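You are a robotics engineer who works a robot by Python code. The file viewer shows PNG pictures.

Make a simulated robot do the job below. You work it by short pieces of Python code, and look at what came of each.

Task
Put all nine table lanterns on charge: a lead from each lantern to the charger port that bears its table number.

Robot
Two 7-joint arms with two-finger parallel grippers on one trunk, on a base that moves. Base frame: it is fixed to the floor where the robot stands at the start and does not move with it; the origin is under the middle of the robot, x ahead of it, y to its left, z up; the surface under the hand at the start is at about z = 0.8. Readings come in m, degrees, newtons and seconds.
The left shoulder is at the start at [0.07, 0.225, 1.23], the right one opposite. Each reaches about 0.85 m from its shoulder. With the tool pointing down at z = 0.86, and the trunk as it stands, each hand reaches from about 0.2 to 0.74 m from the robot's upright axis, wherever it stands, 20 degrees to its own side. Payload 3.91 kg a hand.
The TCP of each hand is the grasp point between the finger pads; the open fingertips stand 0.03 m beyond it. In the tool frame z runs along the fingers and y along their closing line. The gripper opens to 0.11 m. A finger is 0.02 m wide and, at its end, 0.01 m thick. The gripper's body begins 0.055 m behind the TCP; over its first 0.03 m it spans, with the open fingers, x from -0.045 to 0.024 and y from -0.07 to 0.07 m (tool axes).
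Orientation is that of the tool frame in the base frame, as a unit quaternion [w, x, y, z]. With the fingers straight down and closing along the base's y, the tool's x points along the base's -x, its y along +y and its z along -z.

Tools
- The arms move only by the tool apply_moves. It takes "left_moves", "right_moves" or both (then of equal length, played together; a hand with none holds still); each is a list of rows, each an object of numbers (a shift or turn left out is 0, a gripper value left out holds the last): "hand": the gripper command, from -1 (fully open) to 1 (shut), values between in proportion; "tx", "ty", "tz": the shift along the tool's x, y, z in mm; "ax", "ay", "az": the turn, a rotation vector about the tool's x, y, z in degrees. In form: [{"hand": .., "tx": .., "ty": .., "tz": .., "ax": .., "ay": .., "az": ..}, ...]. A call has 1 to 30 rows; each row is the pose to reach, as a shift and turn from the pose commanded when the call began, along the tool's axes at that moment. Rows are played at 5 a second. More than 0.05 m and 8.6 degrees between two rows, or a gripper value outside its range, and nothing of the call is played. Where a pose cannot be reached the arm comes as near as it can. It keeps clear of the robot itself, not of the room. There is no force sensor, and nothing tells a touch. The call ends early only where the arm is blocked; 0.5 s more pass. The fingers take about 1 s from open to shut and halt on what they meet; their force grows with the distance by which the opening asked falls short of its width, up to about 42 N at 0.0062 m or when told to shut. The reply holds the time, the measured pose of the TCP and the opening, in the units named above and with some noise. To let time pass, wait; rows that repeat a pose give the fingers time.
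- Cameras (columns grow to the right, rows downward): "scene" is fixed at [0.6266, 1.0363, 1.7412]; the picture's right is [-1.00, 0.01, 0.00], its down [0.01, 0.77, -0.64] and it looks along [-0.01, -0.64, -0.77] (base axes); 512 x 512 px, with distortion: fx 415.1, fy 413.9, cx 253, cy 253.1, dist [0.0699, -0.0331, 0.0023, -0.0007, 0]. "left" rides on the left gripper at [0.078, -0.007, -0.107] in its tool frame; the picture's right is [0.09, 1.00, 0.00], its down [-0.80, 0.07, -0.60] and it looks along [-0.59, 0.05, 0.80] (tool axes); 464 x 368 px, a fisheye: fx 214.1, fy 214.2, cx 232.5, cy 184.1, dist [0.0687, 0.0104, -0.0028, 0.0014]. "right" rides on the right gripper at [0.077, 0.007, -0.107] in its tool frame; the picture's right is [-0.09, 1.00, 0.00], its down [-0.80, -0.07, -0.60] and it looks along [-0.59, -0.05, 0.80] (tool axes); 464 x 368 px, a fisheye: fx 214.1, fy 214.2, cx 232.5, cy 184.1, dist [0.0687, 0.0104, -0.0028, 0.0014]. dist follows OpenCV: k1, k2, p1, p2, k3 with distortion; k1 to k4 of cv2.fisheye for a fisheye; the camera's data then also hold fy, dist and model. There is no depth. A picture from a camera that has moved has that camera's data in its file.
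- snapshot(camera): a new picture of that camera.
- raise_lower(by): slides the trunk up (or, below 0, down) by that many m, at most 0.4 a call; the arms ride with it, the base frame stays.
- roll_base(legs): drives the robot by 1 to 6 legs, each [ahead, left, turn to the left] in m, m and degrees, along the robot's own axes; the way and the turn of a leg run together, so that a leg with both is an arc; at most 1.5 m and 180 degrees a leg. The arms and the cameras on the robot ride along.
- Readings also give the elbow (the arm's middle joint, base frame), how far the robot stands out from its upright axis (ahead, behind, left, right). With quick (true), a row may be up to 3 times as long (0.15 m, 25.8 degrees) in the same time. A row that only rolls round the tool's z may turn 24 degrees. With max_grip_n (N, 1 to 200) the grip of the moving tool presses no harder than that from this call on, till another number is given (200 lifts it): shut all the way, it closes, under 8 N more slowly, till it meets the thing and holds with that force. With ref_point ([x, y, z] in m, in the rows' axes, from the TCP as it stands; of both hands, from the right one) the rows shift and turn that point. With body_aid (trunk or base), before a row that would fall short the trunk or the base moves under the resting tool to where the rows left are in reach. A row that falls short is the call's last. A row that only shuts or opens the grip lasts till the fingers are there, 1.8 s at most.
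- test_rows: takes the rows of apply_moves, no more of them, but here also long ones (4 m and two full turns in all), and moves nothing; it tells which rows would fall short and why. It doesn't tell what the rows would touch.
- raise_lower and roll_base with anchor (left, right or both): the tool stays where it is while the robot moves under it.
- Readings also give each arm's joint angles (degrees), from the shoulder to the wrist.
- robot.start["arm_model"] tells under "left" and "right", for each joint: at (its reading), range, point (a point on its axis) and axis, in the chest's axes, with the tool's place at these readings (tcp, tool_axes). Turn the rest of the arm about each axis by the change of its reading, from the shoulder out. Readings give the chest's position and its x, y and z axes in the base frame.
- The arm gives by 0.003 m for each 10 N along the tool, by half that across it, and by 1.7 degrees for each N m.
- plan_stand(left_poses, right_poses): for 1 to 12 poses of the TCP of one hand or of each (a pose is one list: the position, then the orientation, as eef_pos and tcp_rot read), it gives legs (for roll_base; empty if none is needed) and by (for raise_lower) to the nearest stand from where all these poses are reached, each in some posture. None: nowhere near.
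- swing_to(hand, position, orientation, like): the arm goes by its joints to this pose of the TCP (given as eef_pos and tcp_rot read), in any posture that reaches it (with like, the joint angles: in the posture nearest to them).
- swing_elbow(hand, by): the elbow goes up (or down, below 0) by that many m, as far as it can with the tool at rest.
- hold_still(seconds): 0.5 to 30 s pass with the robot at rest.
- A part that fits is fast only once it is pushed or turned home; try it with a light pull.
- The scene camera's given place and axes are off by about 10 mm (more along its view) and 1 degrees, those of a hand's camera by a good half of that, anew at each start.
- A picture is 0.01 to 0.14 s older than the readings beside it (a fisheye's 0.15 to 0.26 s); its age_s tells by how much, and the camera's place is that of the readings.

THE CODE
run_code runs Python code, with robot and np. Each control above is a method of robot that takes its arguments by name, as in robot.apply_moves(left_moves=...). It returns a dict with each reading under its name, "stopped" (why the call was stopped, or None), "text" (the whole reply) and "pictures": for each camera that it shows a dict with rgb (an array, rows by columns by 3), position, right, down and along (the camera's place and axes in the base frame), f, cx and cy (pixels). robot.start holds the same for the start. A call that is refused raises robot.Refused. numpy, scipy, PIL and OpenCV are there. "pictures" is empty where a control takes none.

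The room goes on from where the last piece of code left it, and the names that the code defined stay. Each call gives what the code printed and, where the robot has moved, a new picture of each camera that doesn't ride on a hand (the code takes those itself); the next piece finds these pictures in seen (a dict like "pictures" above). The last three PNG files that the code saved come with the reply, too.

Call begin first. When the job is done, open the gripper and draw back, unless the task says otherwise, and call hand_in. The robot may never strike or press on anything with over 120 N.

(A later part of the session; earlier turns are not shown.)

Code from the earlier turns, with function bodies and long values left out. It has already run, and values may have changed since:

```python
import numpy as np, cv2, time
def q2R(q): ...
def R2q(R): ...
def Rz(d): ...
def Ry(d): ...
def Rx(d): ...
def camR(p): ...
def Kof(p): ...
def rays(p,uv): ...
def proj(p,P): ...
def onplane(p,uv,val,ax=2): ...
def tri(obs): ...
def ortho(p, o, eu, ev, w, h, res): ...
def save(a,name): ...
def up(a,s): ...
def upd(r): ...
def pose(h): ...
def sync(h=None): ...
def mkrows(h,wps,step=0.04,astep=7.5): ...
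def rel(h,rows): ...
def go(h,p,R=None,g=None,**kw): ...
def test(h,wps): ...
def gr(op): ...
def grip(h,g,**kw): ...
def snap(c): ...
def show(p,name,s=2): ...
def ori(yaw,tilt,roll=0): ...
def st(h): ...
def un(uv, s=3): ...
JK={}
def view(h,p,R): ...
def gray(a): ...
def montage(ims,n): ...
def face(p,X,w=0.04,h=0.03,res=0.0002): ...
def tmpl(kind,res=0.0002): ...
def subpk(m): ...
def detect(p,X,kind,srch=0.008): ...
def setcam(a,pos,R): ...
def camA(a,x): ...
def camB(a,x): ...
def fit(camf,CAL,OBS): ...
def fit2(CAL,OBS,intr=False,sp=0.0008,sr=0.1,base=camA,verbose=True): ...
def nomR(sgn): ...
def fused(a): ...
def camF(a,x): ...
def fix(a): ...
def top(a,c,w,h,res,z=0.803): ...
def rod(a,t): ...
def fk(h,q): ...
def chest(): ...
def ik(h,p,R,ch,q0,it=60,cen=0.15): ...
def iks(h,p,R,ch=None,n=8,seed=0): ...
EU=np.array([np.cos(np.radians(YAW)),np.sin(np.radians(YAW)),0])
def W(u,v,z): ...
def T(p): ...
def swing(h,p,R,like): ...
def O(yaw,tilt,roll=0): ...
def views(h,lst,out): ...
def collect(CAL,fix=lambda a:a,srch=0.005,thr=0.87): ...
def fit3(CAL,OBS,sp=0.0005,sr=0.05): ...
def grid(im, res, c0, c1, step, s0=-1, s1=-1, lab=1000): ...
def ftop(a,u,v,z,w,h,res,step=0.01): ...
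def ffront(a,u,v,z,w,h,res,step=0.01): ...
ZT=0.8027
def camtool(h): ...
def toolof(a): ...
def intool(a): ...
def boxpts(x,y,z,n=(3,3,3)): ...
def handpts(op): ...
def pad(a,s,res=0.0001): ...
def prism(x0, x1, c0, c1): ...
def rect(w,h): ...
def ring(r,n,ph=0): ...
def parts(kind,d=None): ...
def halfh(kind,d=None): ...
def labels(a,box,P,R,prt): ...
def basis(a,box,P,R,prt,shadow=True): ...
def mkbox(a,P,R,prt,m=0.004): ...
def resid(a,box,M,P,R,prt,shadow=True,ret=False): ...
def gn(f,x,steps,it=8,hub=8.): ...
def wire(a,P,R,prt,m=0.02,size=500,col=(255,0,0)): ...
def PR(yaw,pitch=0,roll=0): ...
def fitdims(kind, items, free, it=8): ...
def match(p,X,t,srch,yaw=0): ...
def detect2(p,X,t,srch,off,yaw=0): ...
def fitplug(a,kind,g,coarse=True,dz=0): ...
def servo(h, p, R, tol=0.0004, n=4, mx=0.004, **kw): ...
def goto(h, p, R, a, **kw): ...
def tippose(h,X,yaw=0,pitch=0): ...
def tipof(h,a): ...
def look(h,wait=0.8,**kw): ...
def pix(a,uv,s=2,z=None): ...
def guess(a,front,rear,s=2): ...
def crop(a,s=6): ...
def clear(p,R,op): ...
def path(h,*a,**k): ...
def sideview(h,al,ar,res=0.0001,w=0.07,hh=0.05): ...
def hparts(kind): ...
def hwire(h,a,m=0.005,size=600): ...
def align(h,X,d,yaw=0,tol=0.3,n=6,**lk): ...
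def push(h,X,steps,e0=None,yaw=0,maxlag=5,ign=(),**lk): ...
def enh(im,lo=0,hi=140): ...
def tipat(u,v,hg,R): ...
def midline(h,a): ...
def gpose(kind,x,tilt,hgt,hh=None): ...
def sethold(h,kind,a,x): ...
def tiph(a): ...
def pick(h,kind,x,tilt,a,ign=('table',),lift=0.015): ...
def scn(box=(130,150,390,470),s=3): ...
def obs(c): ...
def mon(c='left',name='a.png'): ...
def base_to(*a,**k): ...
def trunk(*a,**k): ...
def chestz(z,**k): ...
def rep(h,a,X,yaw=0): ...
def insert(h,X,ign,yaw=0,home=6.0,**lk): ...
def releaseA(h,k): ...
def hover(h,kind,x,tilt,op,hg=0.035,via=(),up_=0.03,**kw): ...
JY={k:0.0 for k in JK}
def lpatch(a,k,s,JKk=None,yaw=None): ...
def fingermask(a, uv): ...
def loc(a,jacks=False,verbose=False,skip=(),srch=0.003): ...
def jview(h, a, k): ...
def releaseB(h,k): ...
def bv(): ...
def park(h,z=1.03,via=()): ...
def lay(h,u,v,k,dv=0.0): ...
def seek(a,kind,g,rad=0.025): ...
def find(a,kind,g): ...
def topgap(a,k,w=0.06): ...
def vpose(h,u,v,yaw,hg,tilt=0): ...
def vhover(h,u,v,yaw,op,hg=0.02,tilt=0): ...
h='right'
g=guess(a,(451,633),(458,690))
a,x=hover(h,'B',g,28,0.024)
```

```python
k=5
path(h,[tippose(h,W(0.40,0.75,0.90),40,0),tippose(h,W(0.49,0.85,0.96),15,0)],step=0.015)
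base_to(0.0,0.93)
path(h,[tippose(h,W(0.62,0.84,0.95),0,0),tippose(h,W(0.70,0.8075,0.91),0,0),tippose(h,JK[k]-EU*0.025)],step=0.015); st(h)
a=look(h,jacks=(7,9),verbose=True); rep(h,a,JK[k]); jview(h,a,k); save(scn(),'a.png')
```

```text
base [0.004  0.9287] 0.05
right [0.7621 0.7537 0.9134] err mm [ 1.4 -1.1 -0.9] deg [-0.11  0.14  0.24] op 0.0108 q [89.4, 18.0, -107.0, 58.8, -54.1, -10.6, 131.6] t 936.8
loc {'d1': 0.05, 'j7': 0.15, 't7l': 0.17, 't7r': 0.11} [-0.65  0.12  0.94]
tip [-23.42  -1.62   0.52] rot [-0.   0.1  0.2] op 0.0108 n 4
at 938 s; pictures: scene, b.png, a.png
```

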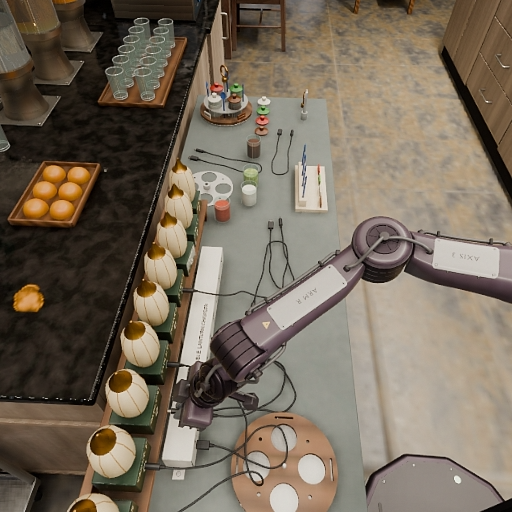

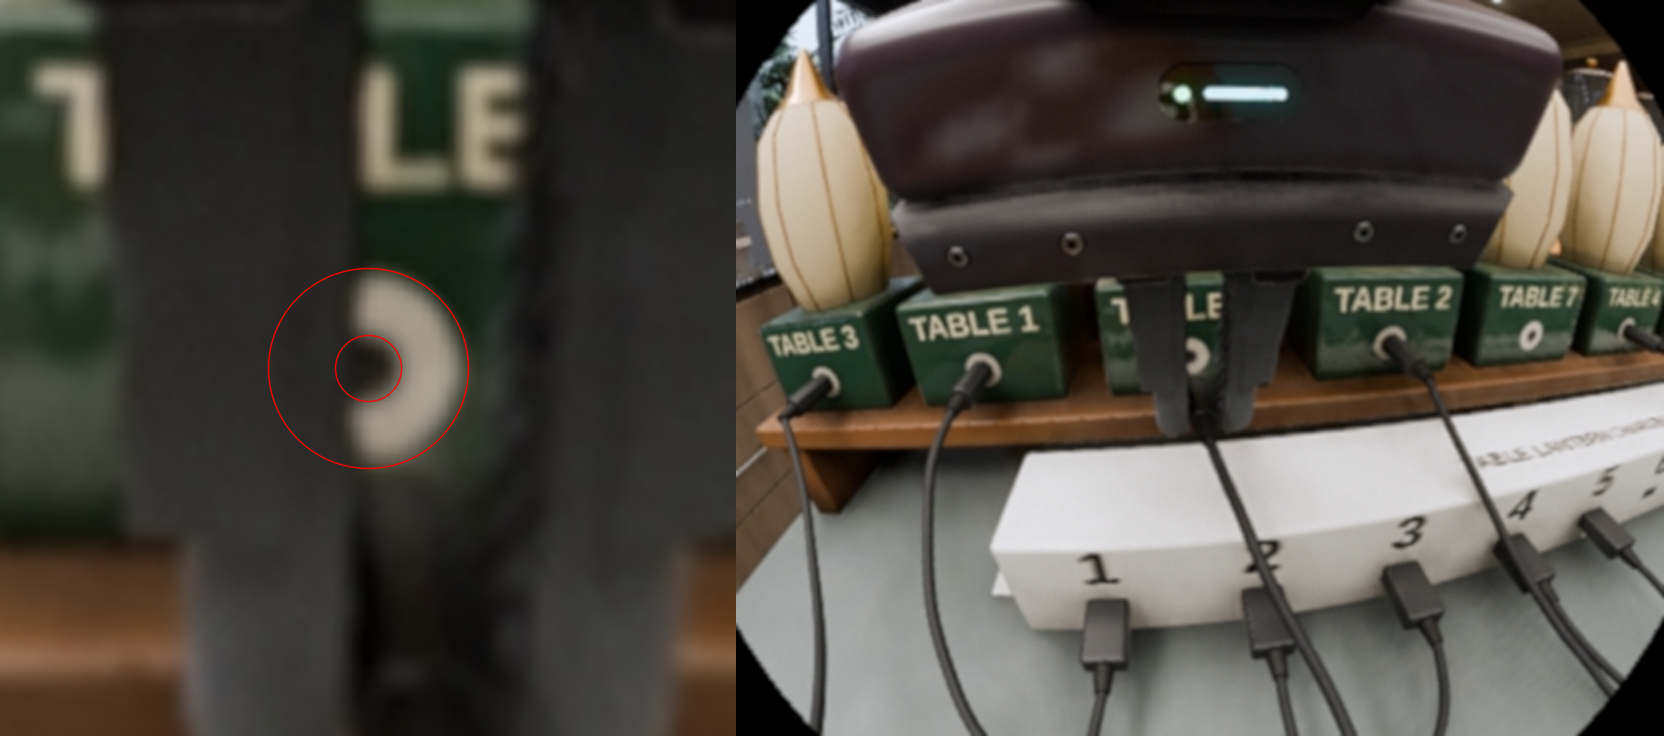

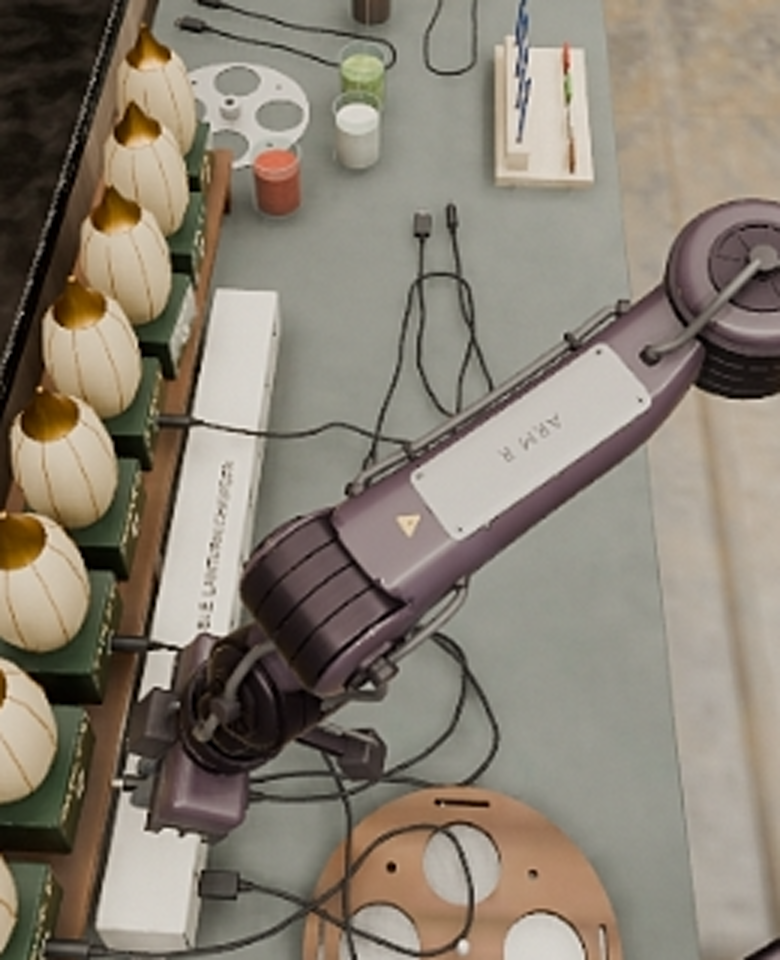

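```python
ok=insert(h,JK[k],('base%d'%k,'globe%d'%k),yaw=JY[k],home=5,jacks=(7,))
if ok: releaseB(h,k)
save(scn(),'a.png')
```

```text
tip [-23.41  -1.66   0.47] rot [-0.1  0.1  0.2] op 0.0108 n 4
tip [-3.37  0.15 -1.02] rot [-0.1  0.1 -0. ] op 0.0108 n 3
tip [-4.01  0.17 -0.05] rot [-0.1  0.   0.1] op 0.0108 n 3
tip [-2.7  -0.3   0.58] rot [-0.   0.1  0.2] op 0.0108 n 3    lag 1.69
tip [-0.93 -0.22  0.31] rot [-0.1  0.2  0.2] op 0.0108 n 3    lag 2.42
tip [0.59 0.05 0.53] rot [-0.1  0.2  0.2] op 0.0108 n 3    lag 3.41
tip [1.45 0.1  0.41] rot [-0.2  0.3  0.2] op 0.0108 n 2    lag 5.04
tip [ 2.54 -0.13  0.42] rot [-0.2  0.4  0.2] op 0.0108 n 2    lag 5.55
tip [ 5.85 -0.44  0.35] rot [-0.1  0.5  0.1] op 0.0108 n 2    lag 3.85
tip [ 6.43 -0.14  0.44] rot [-0.1  0.5  0.2] op 0.0108 n 2    lag 4.86
tip [6.3  0.1  0.27] rot [-0.2  0.7  0.2] op 0.0108 n 2    lag 6.59
tip [ 6.45 -0.08  0.44] rot [-0.1 -0.   0.1] op 0.0108 n 2    lag 0.15
tip [ 6.4  -0.08  0.26] rot [-0.1 -0.2  0.2] op 0.0108 n 2    lag -1.4
tip [ 6.37 -0.06  0.28] rot [-0.1 -0.1  0.1] op 0.0108 n 2    lag 0.42
home depth 6.3 gave on pull -0.1 now [ 6.37 -0.06  0.28]
loc {'d1': 0.05, 't3l': 0.1, 't3r': 0.08, 't1l': 0.06, 't5l': 0.09, 't5r': 0.08, 't2r': 0.22, 'j7': 0.05, 't7l': 0.07, 't7r': 0.22} [0.17 0.24 0.05]
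at 960 s; pictures: scene, c.png, a.png
```

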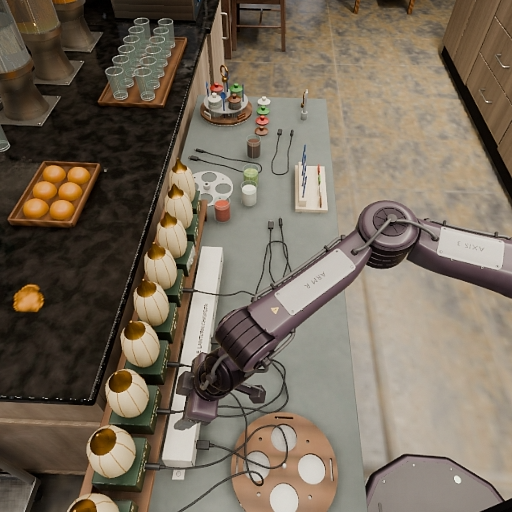

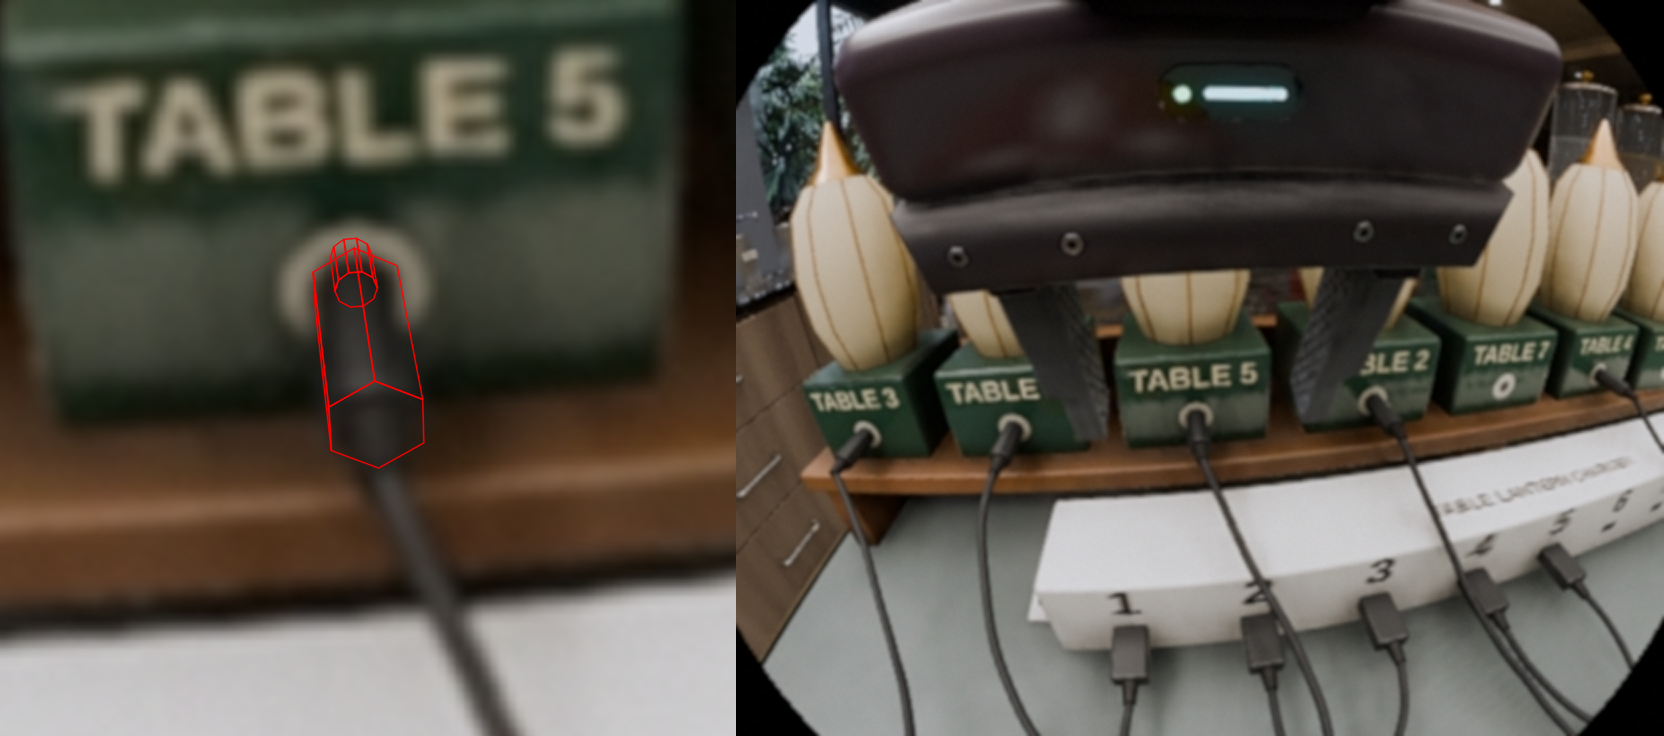

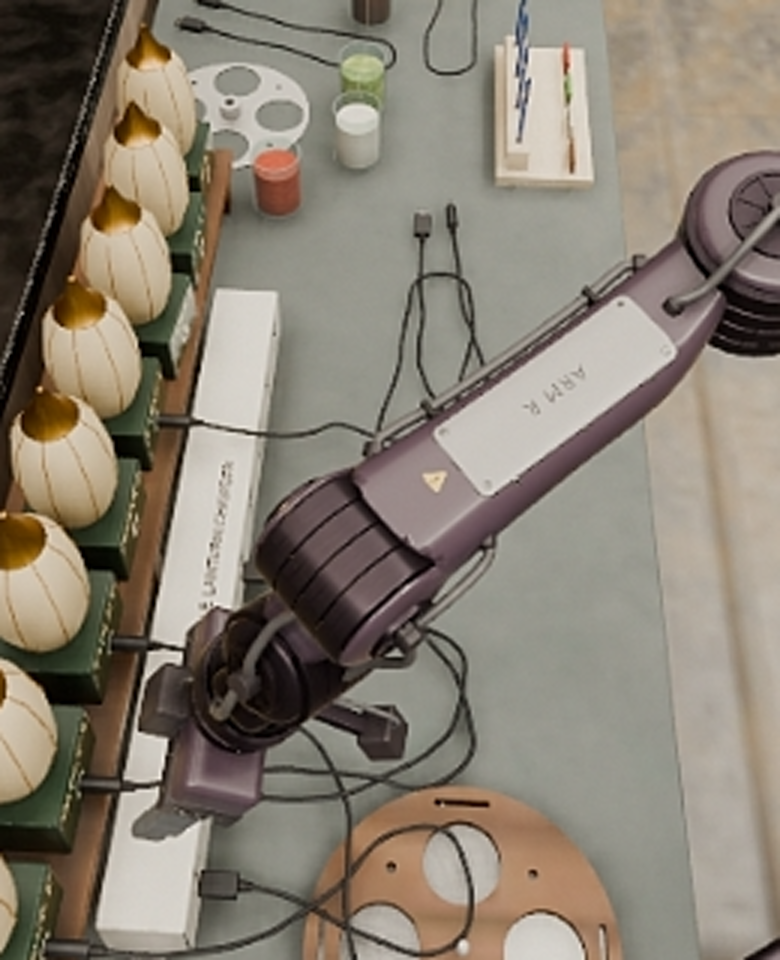

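```python
park('right',1.05,via=[(W(0.62,0.78,1.0),O(0,30))])
base_to(0,0.55)
path('right',[(W(0.60,0.36,1.0),O(0,8))]); a=look('right',verbose=True); st('right')
save(np.hstack([ftop(a,0.53,0.35,ZT+0.003,0.56,0.34,0.0005,0.02)]),'b.png'); save(scn(),'a.png'); save(up(a['rgb'][::-1,::-1],2),'c.png')
```

```text
base [-0.004   0.5525] 0.25
loc {'p9': 0.02} [ 0.25 -0.25  0.18]
right [0.6249 0.3196 0.9986] err mm [ 1.   2.9 -1.4] deg [-0.3  -0.36 -0.1 ] op 0.0696 q [103.7, 31.1, -107.2, 76.5, -77.1, 7.5, 135.9] t 969.1
at 969 s; pictures: scene, b.png, a.png, c.png
```

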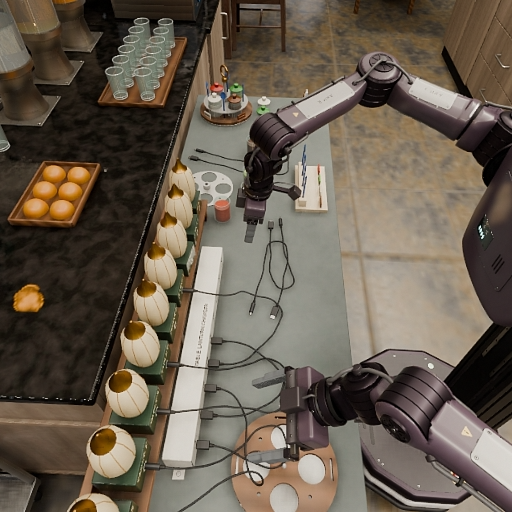

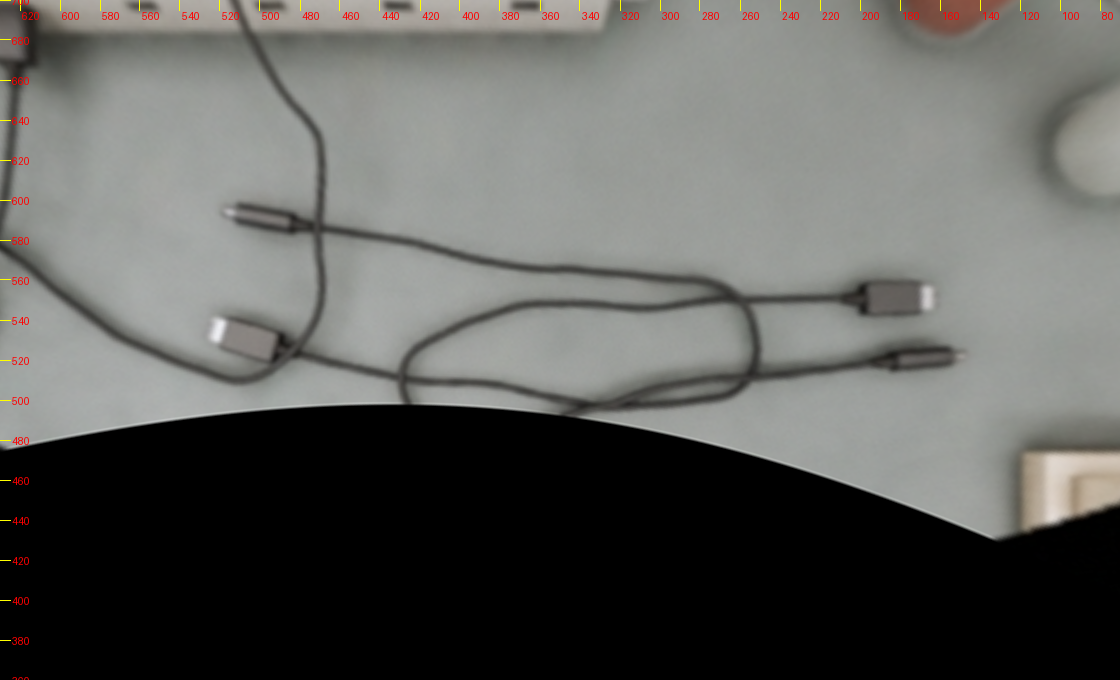

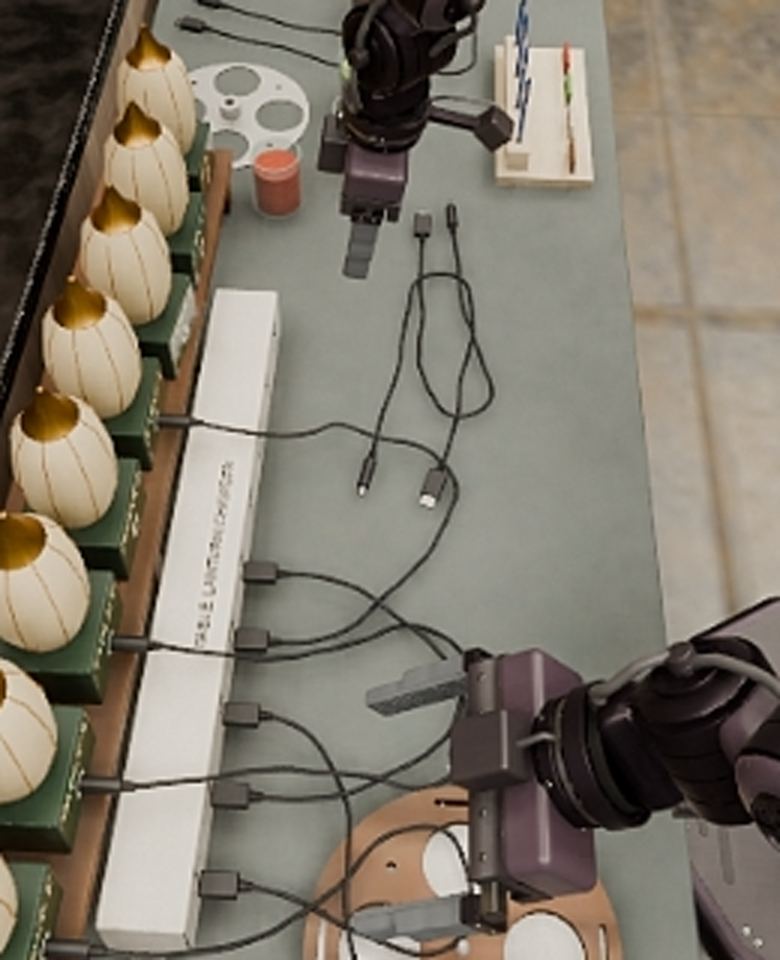

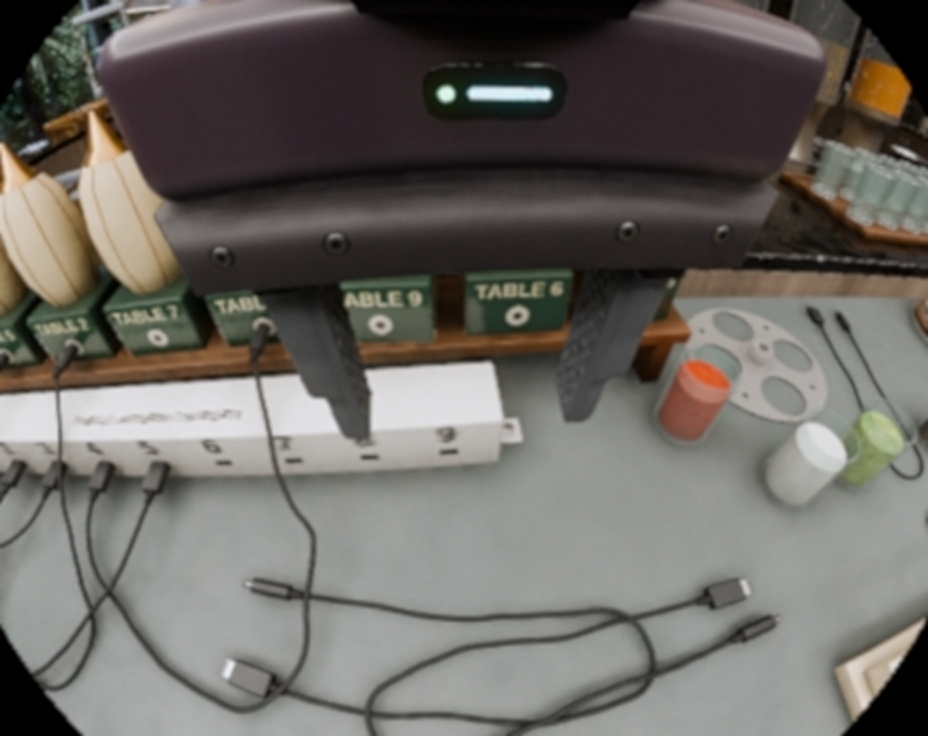

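```python
h='right'; grip(h,-1); ims=[]; A=[]
for (u,v) in ((0.512,0.255),(0.497,0.335),(0.51,0.43)):
    path(h,[vpose(h,u+0.0,v,0,0.035,12)]); a=look(h); A.append(a)
    ims.append(enh(ftop(a,u+0.01,v,ZT+0.004,0.1,0.1,0.1/640),20,170))
save(np.hstack(ims),'b.png'); st(h)
```

```text
right [0.537  0.3952 0.8637] err mm [ 3.6  2.7 -0.8] deg [-0.01 -0.06 -0.21] op 0.1097 q [91.1, 30.9, -112.6, 96.5, -62.8, -12.7, 155.0] t 977.4
at 977 s; pictures: scene, b.png
```

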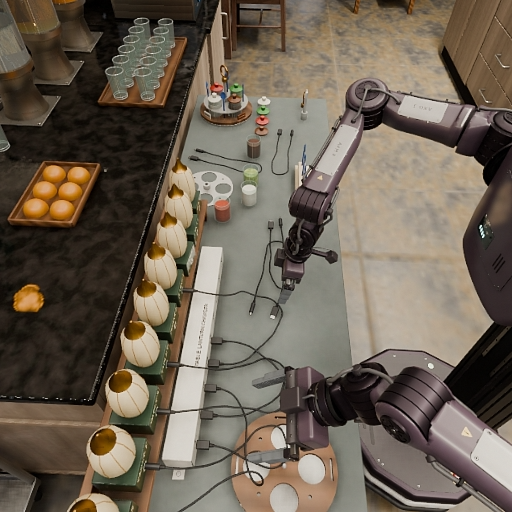

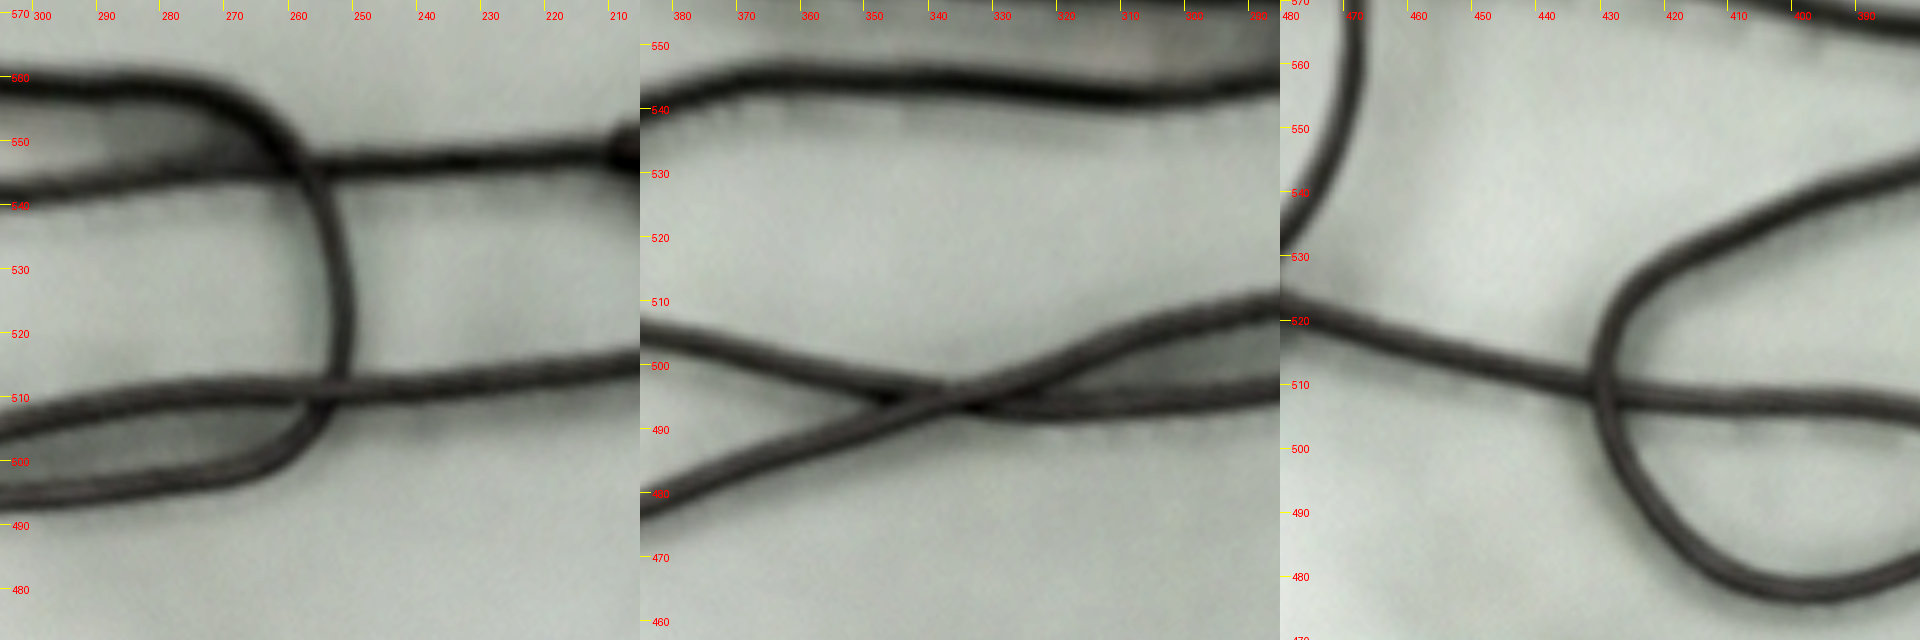

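```python
park('right',1.12,via=[(W(0.52,0.40,0.98),O(0,20))]); park('left',1.10)
base_to(0,0.05)
h='left'; grip(h,gr(0.025))
a,x=hover(h,'A',np.array([0.549,0.167,-90.]),22,0.025,via=[(W(0.55,0.28,1.02),O(-45,30))])
```

```text
base [0.0027 0.0592] 0.25
left [0.5597 0.1521 0.8674] err mm [-1.1 -0.7  0.5] deg [-0.12 -0.2   0.04] op 0.0248 q [77.1, 37.8, -92.8, 78.7, -63.0, 8.7, 40.1] t 990.3
seek [  0.5247   0.168  -87.    ] 0.7 fit [  0.5511   0.1712 -90.0823] 8.1
seek [  0.5498   0.1717 -87.0823] 0.65 fit [  0.5501   0.1704 -90.1042] 8.7
at 992 s; pictures: scene, b.png
```

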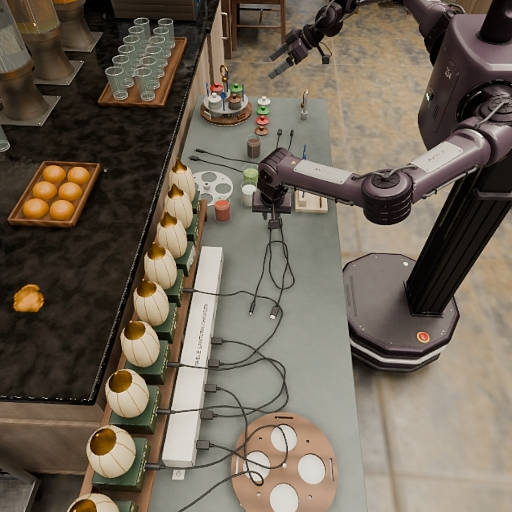

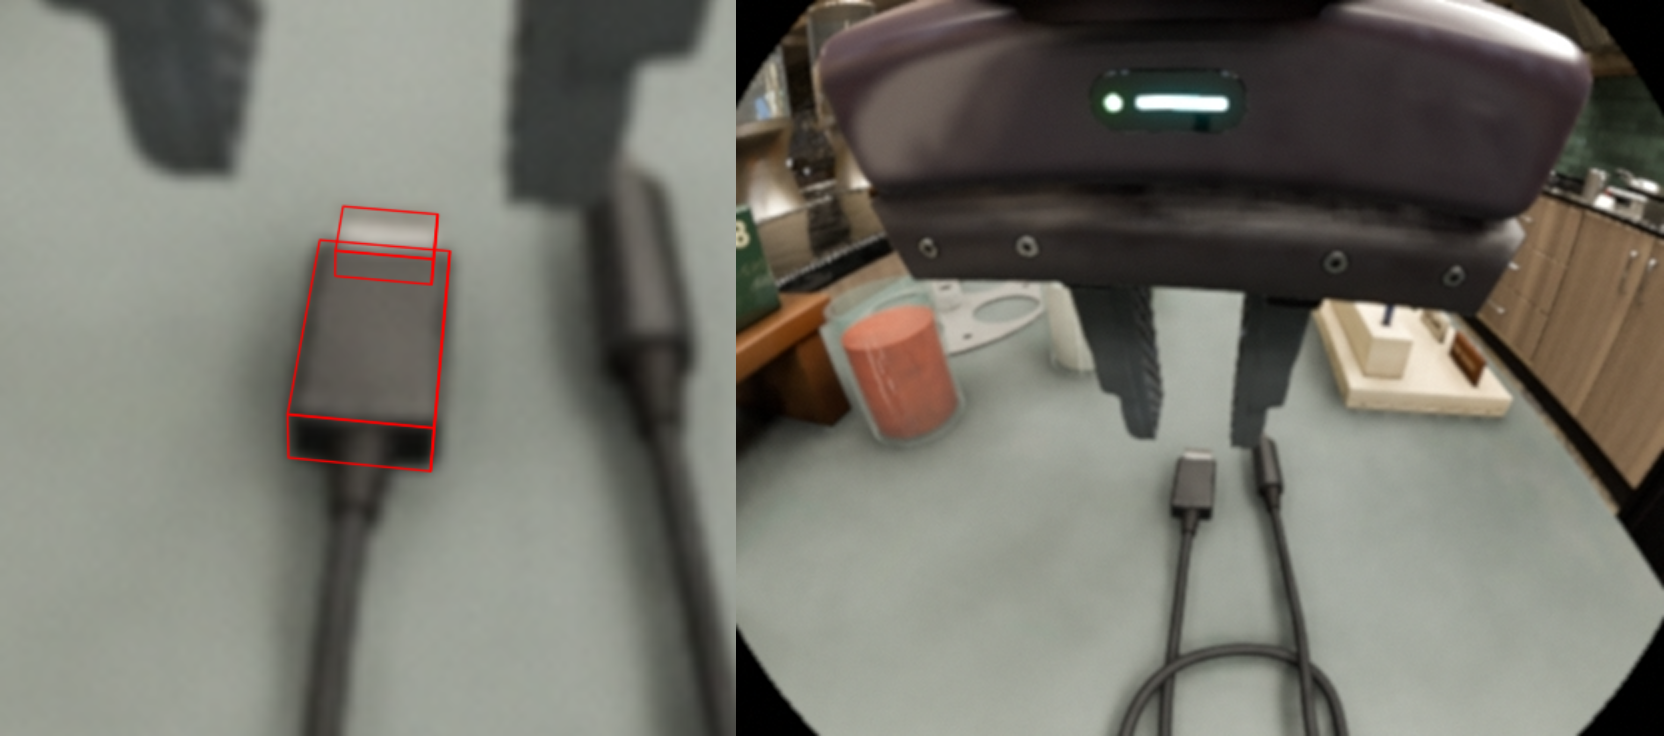

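```python
pick(h,'A',x,22,a)
```

```text
x [  0.5501   0.1704 -90.1042] x1 [  0.5497   0.1716 -90.3094] 8.176766569181867
tip height -0.15 n 0
x0 [  0.5499   0.1715 -89.7967] 8.88867596888831
op 0.016
held [-13.6317   0.35    33.2948] tilt 21.79481283860251
op 0.016
at 999 s; pictures: scene, a.png
```

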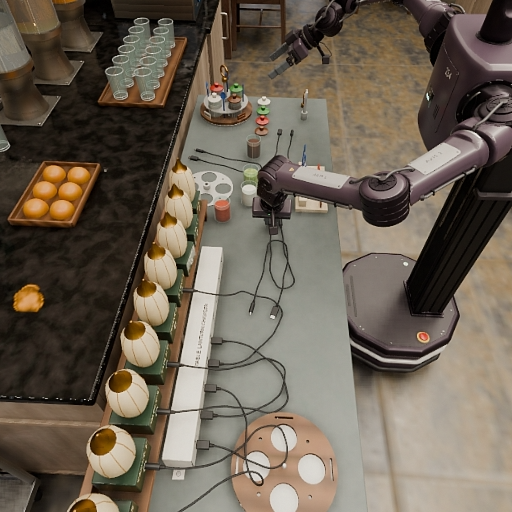

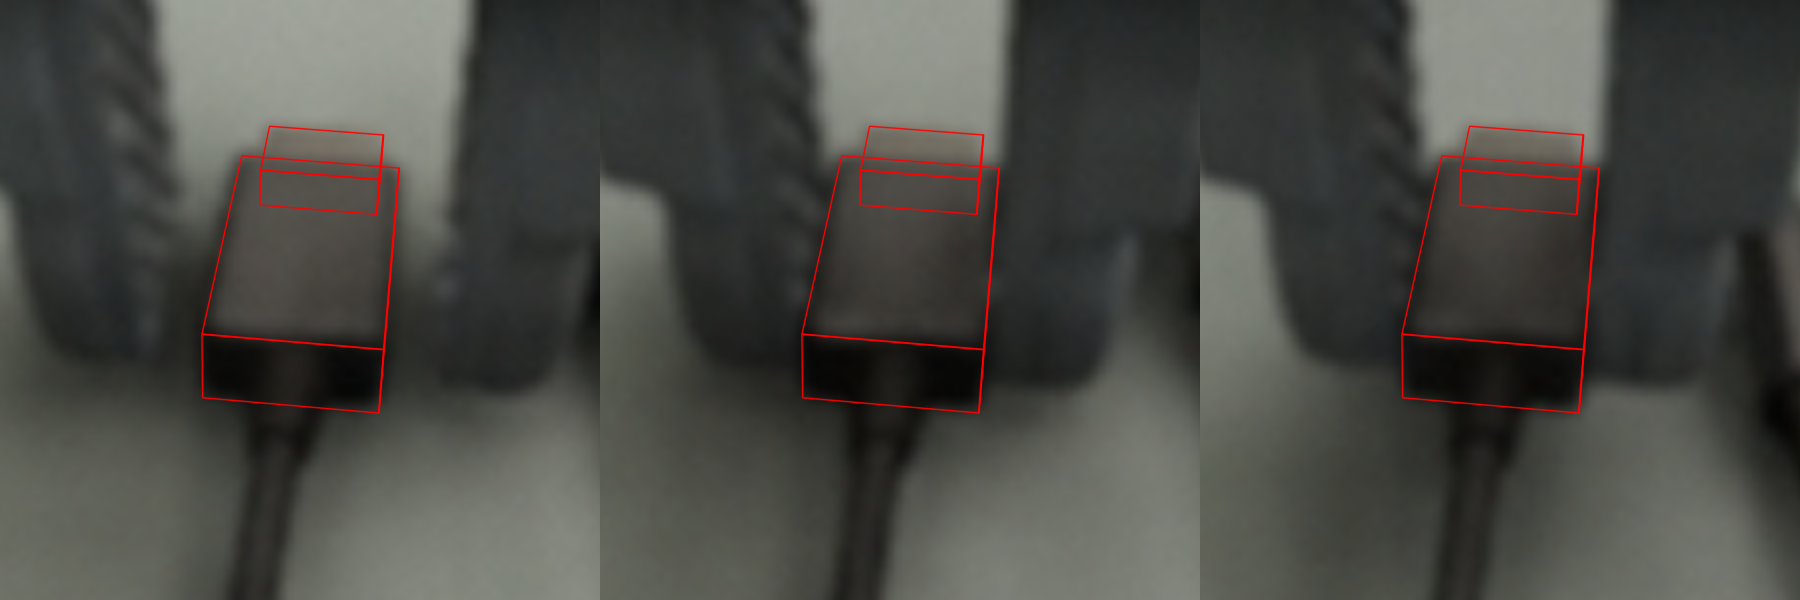

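```python
path('right',[(W(0.50,-0.28,1.10),O(70,35))])
path(h,[tippose(h,W(0.55,0.12,0.86),-88,15),tippose(h,W(0.55,0.08,0.94),-80,30),tippose(h,W(0.55,0.08,1.04),-65,40)],step=0.008); st(h)
mon('right')
```

```text
left [0.539  0.0791 1.039 ] err mm [ 0.  -0.9  0.4] deg [ 0.12 -0.07 -0.  ] op 0.0155 q [59.7, 58.7, -67.2, 111.9, -33.3, 5.0, 69.1] t 1009.1
at 1010 s; pictures: scene, a.png
```

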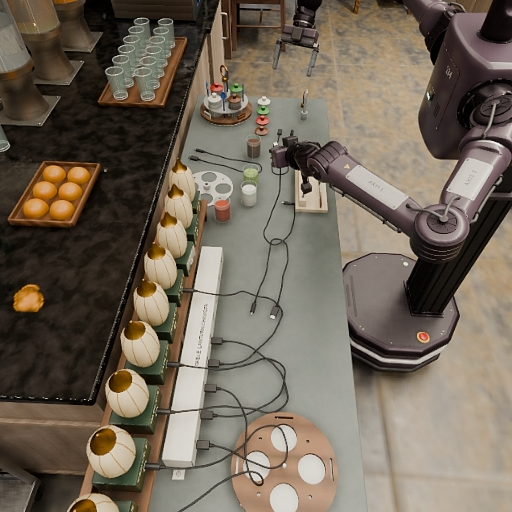

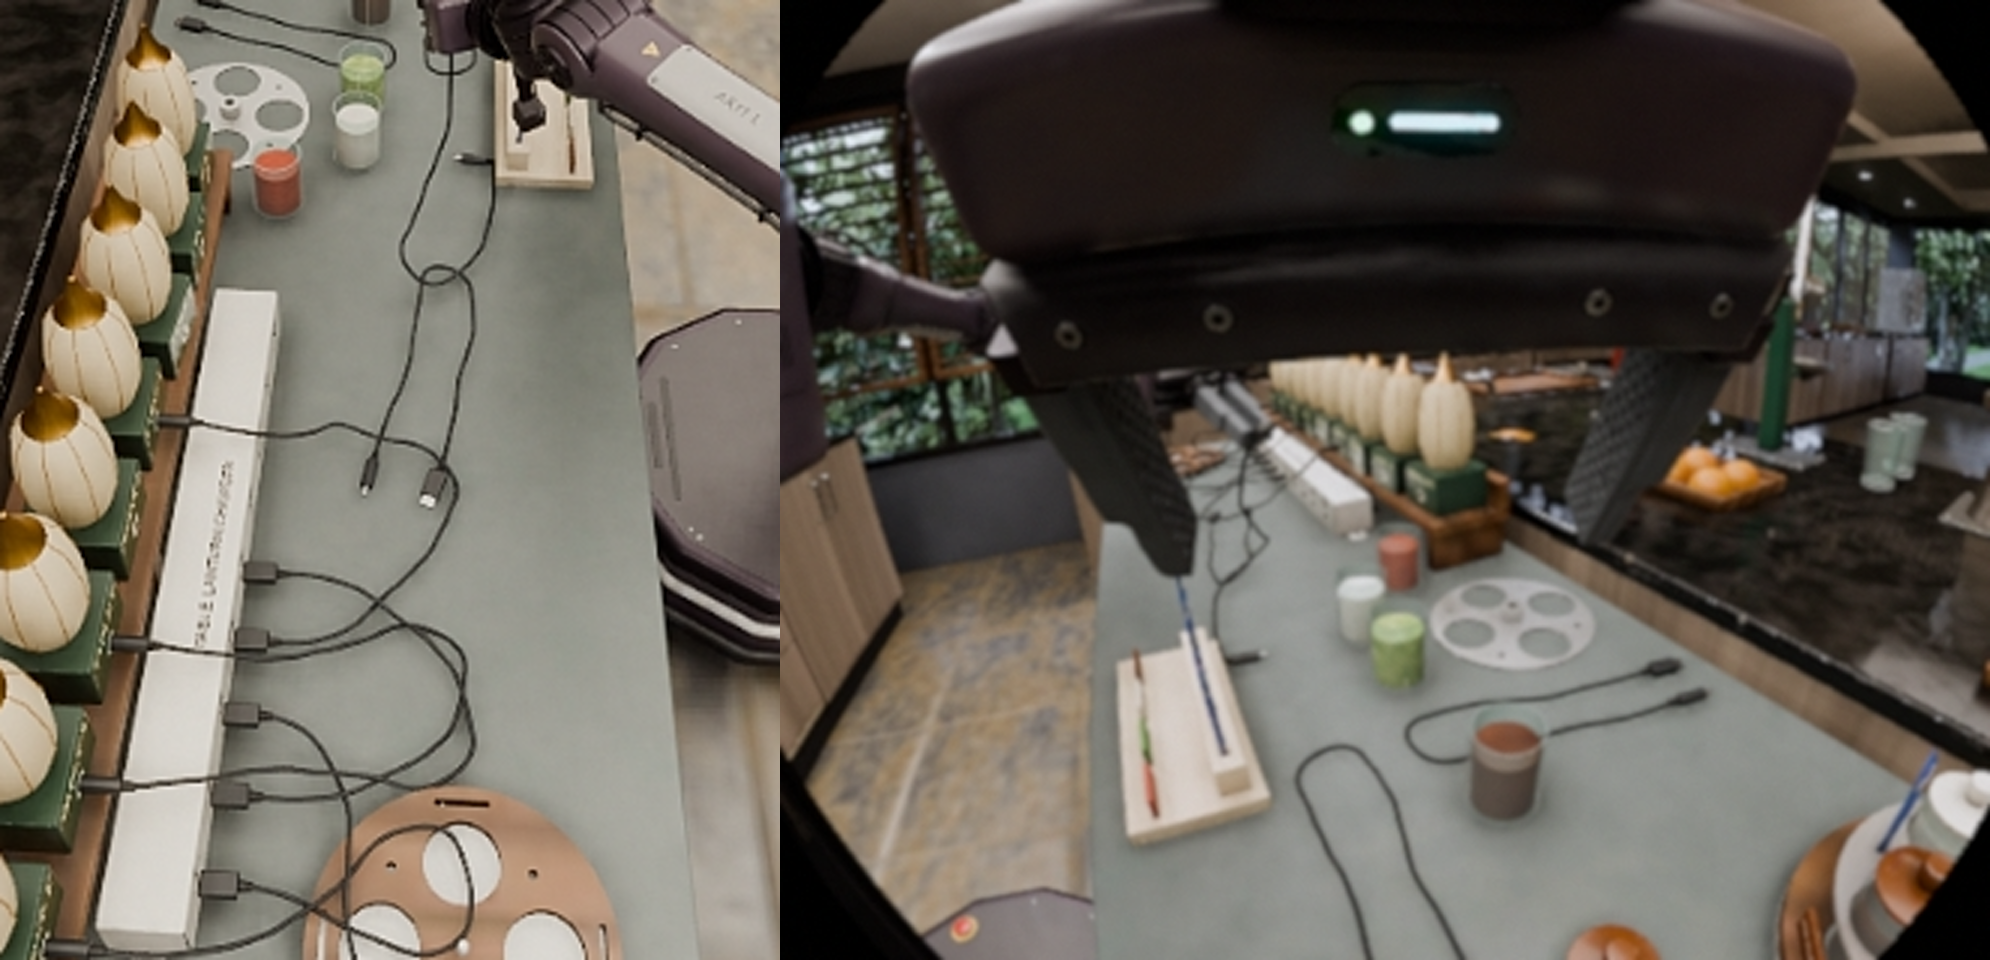

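```python
path(h,[tippose(h,W(0.56,0.20,1.10),-45,45),tippose(h,W(0.57,0.28,1.17),-30,48)],step=0.008); st(h)
path('right',[(W(0.50,-0.16,1.08),O(75,42))])
mon('right')
```

```text
left [0.5546 0.2625 1.1647] err mm [0.7 0.6 1.9] deg [-0.17  0.04 -0.24] op 0.0155 q [56.9, 93.3, -54.2, 129.2, -21.4, -4.6, 95.1] t 1017.7
at 1021 s; pictures: scene, a.png
```

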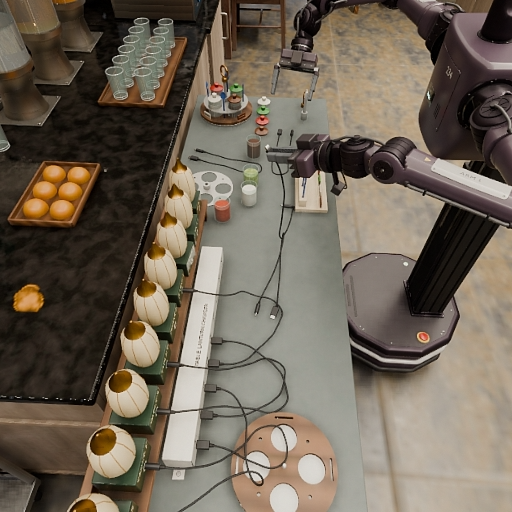

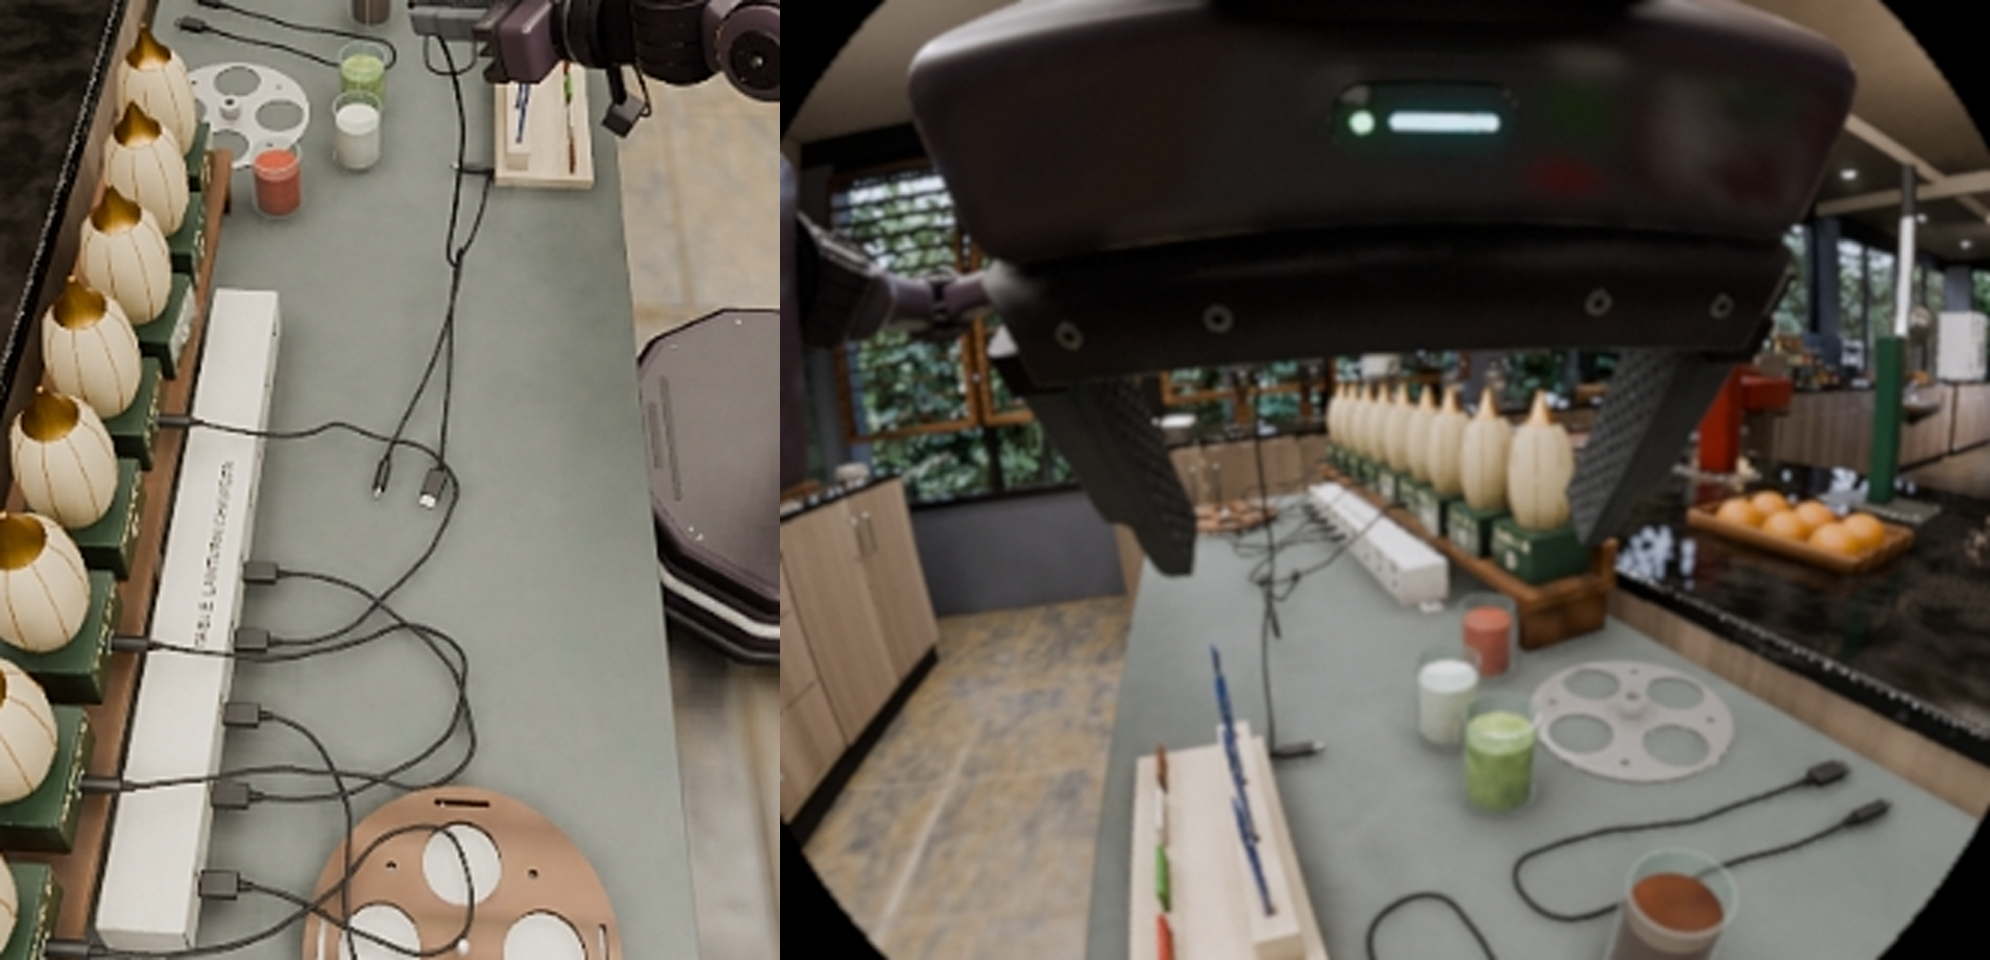

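```python
trunk(0.10); upd(robot.hold_still(seconds=0.5)); s1=scn(); trunk(0.10); st(h)
path('right',[(W(0.50,-0.10,1.10),O(75,42))])
mon('right'); save(s1,'b.png')
```

```text
chest z 1.3405 [-0.836, 0.104]
chest z 1.4397 [-0.936, 0.004]
left [0.5547 0.262  1.3644] err mm [0. 0. 0.] deg [0. 0. 0.] op 0.0155 q [53.1, 93.5, -50.2, 129.3, -21.3, -4.5, 95.5] t 1027.0
at 1030 s; pictures: scene, a.png, b.png
```

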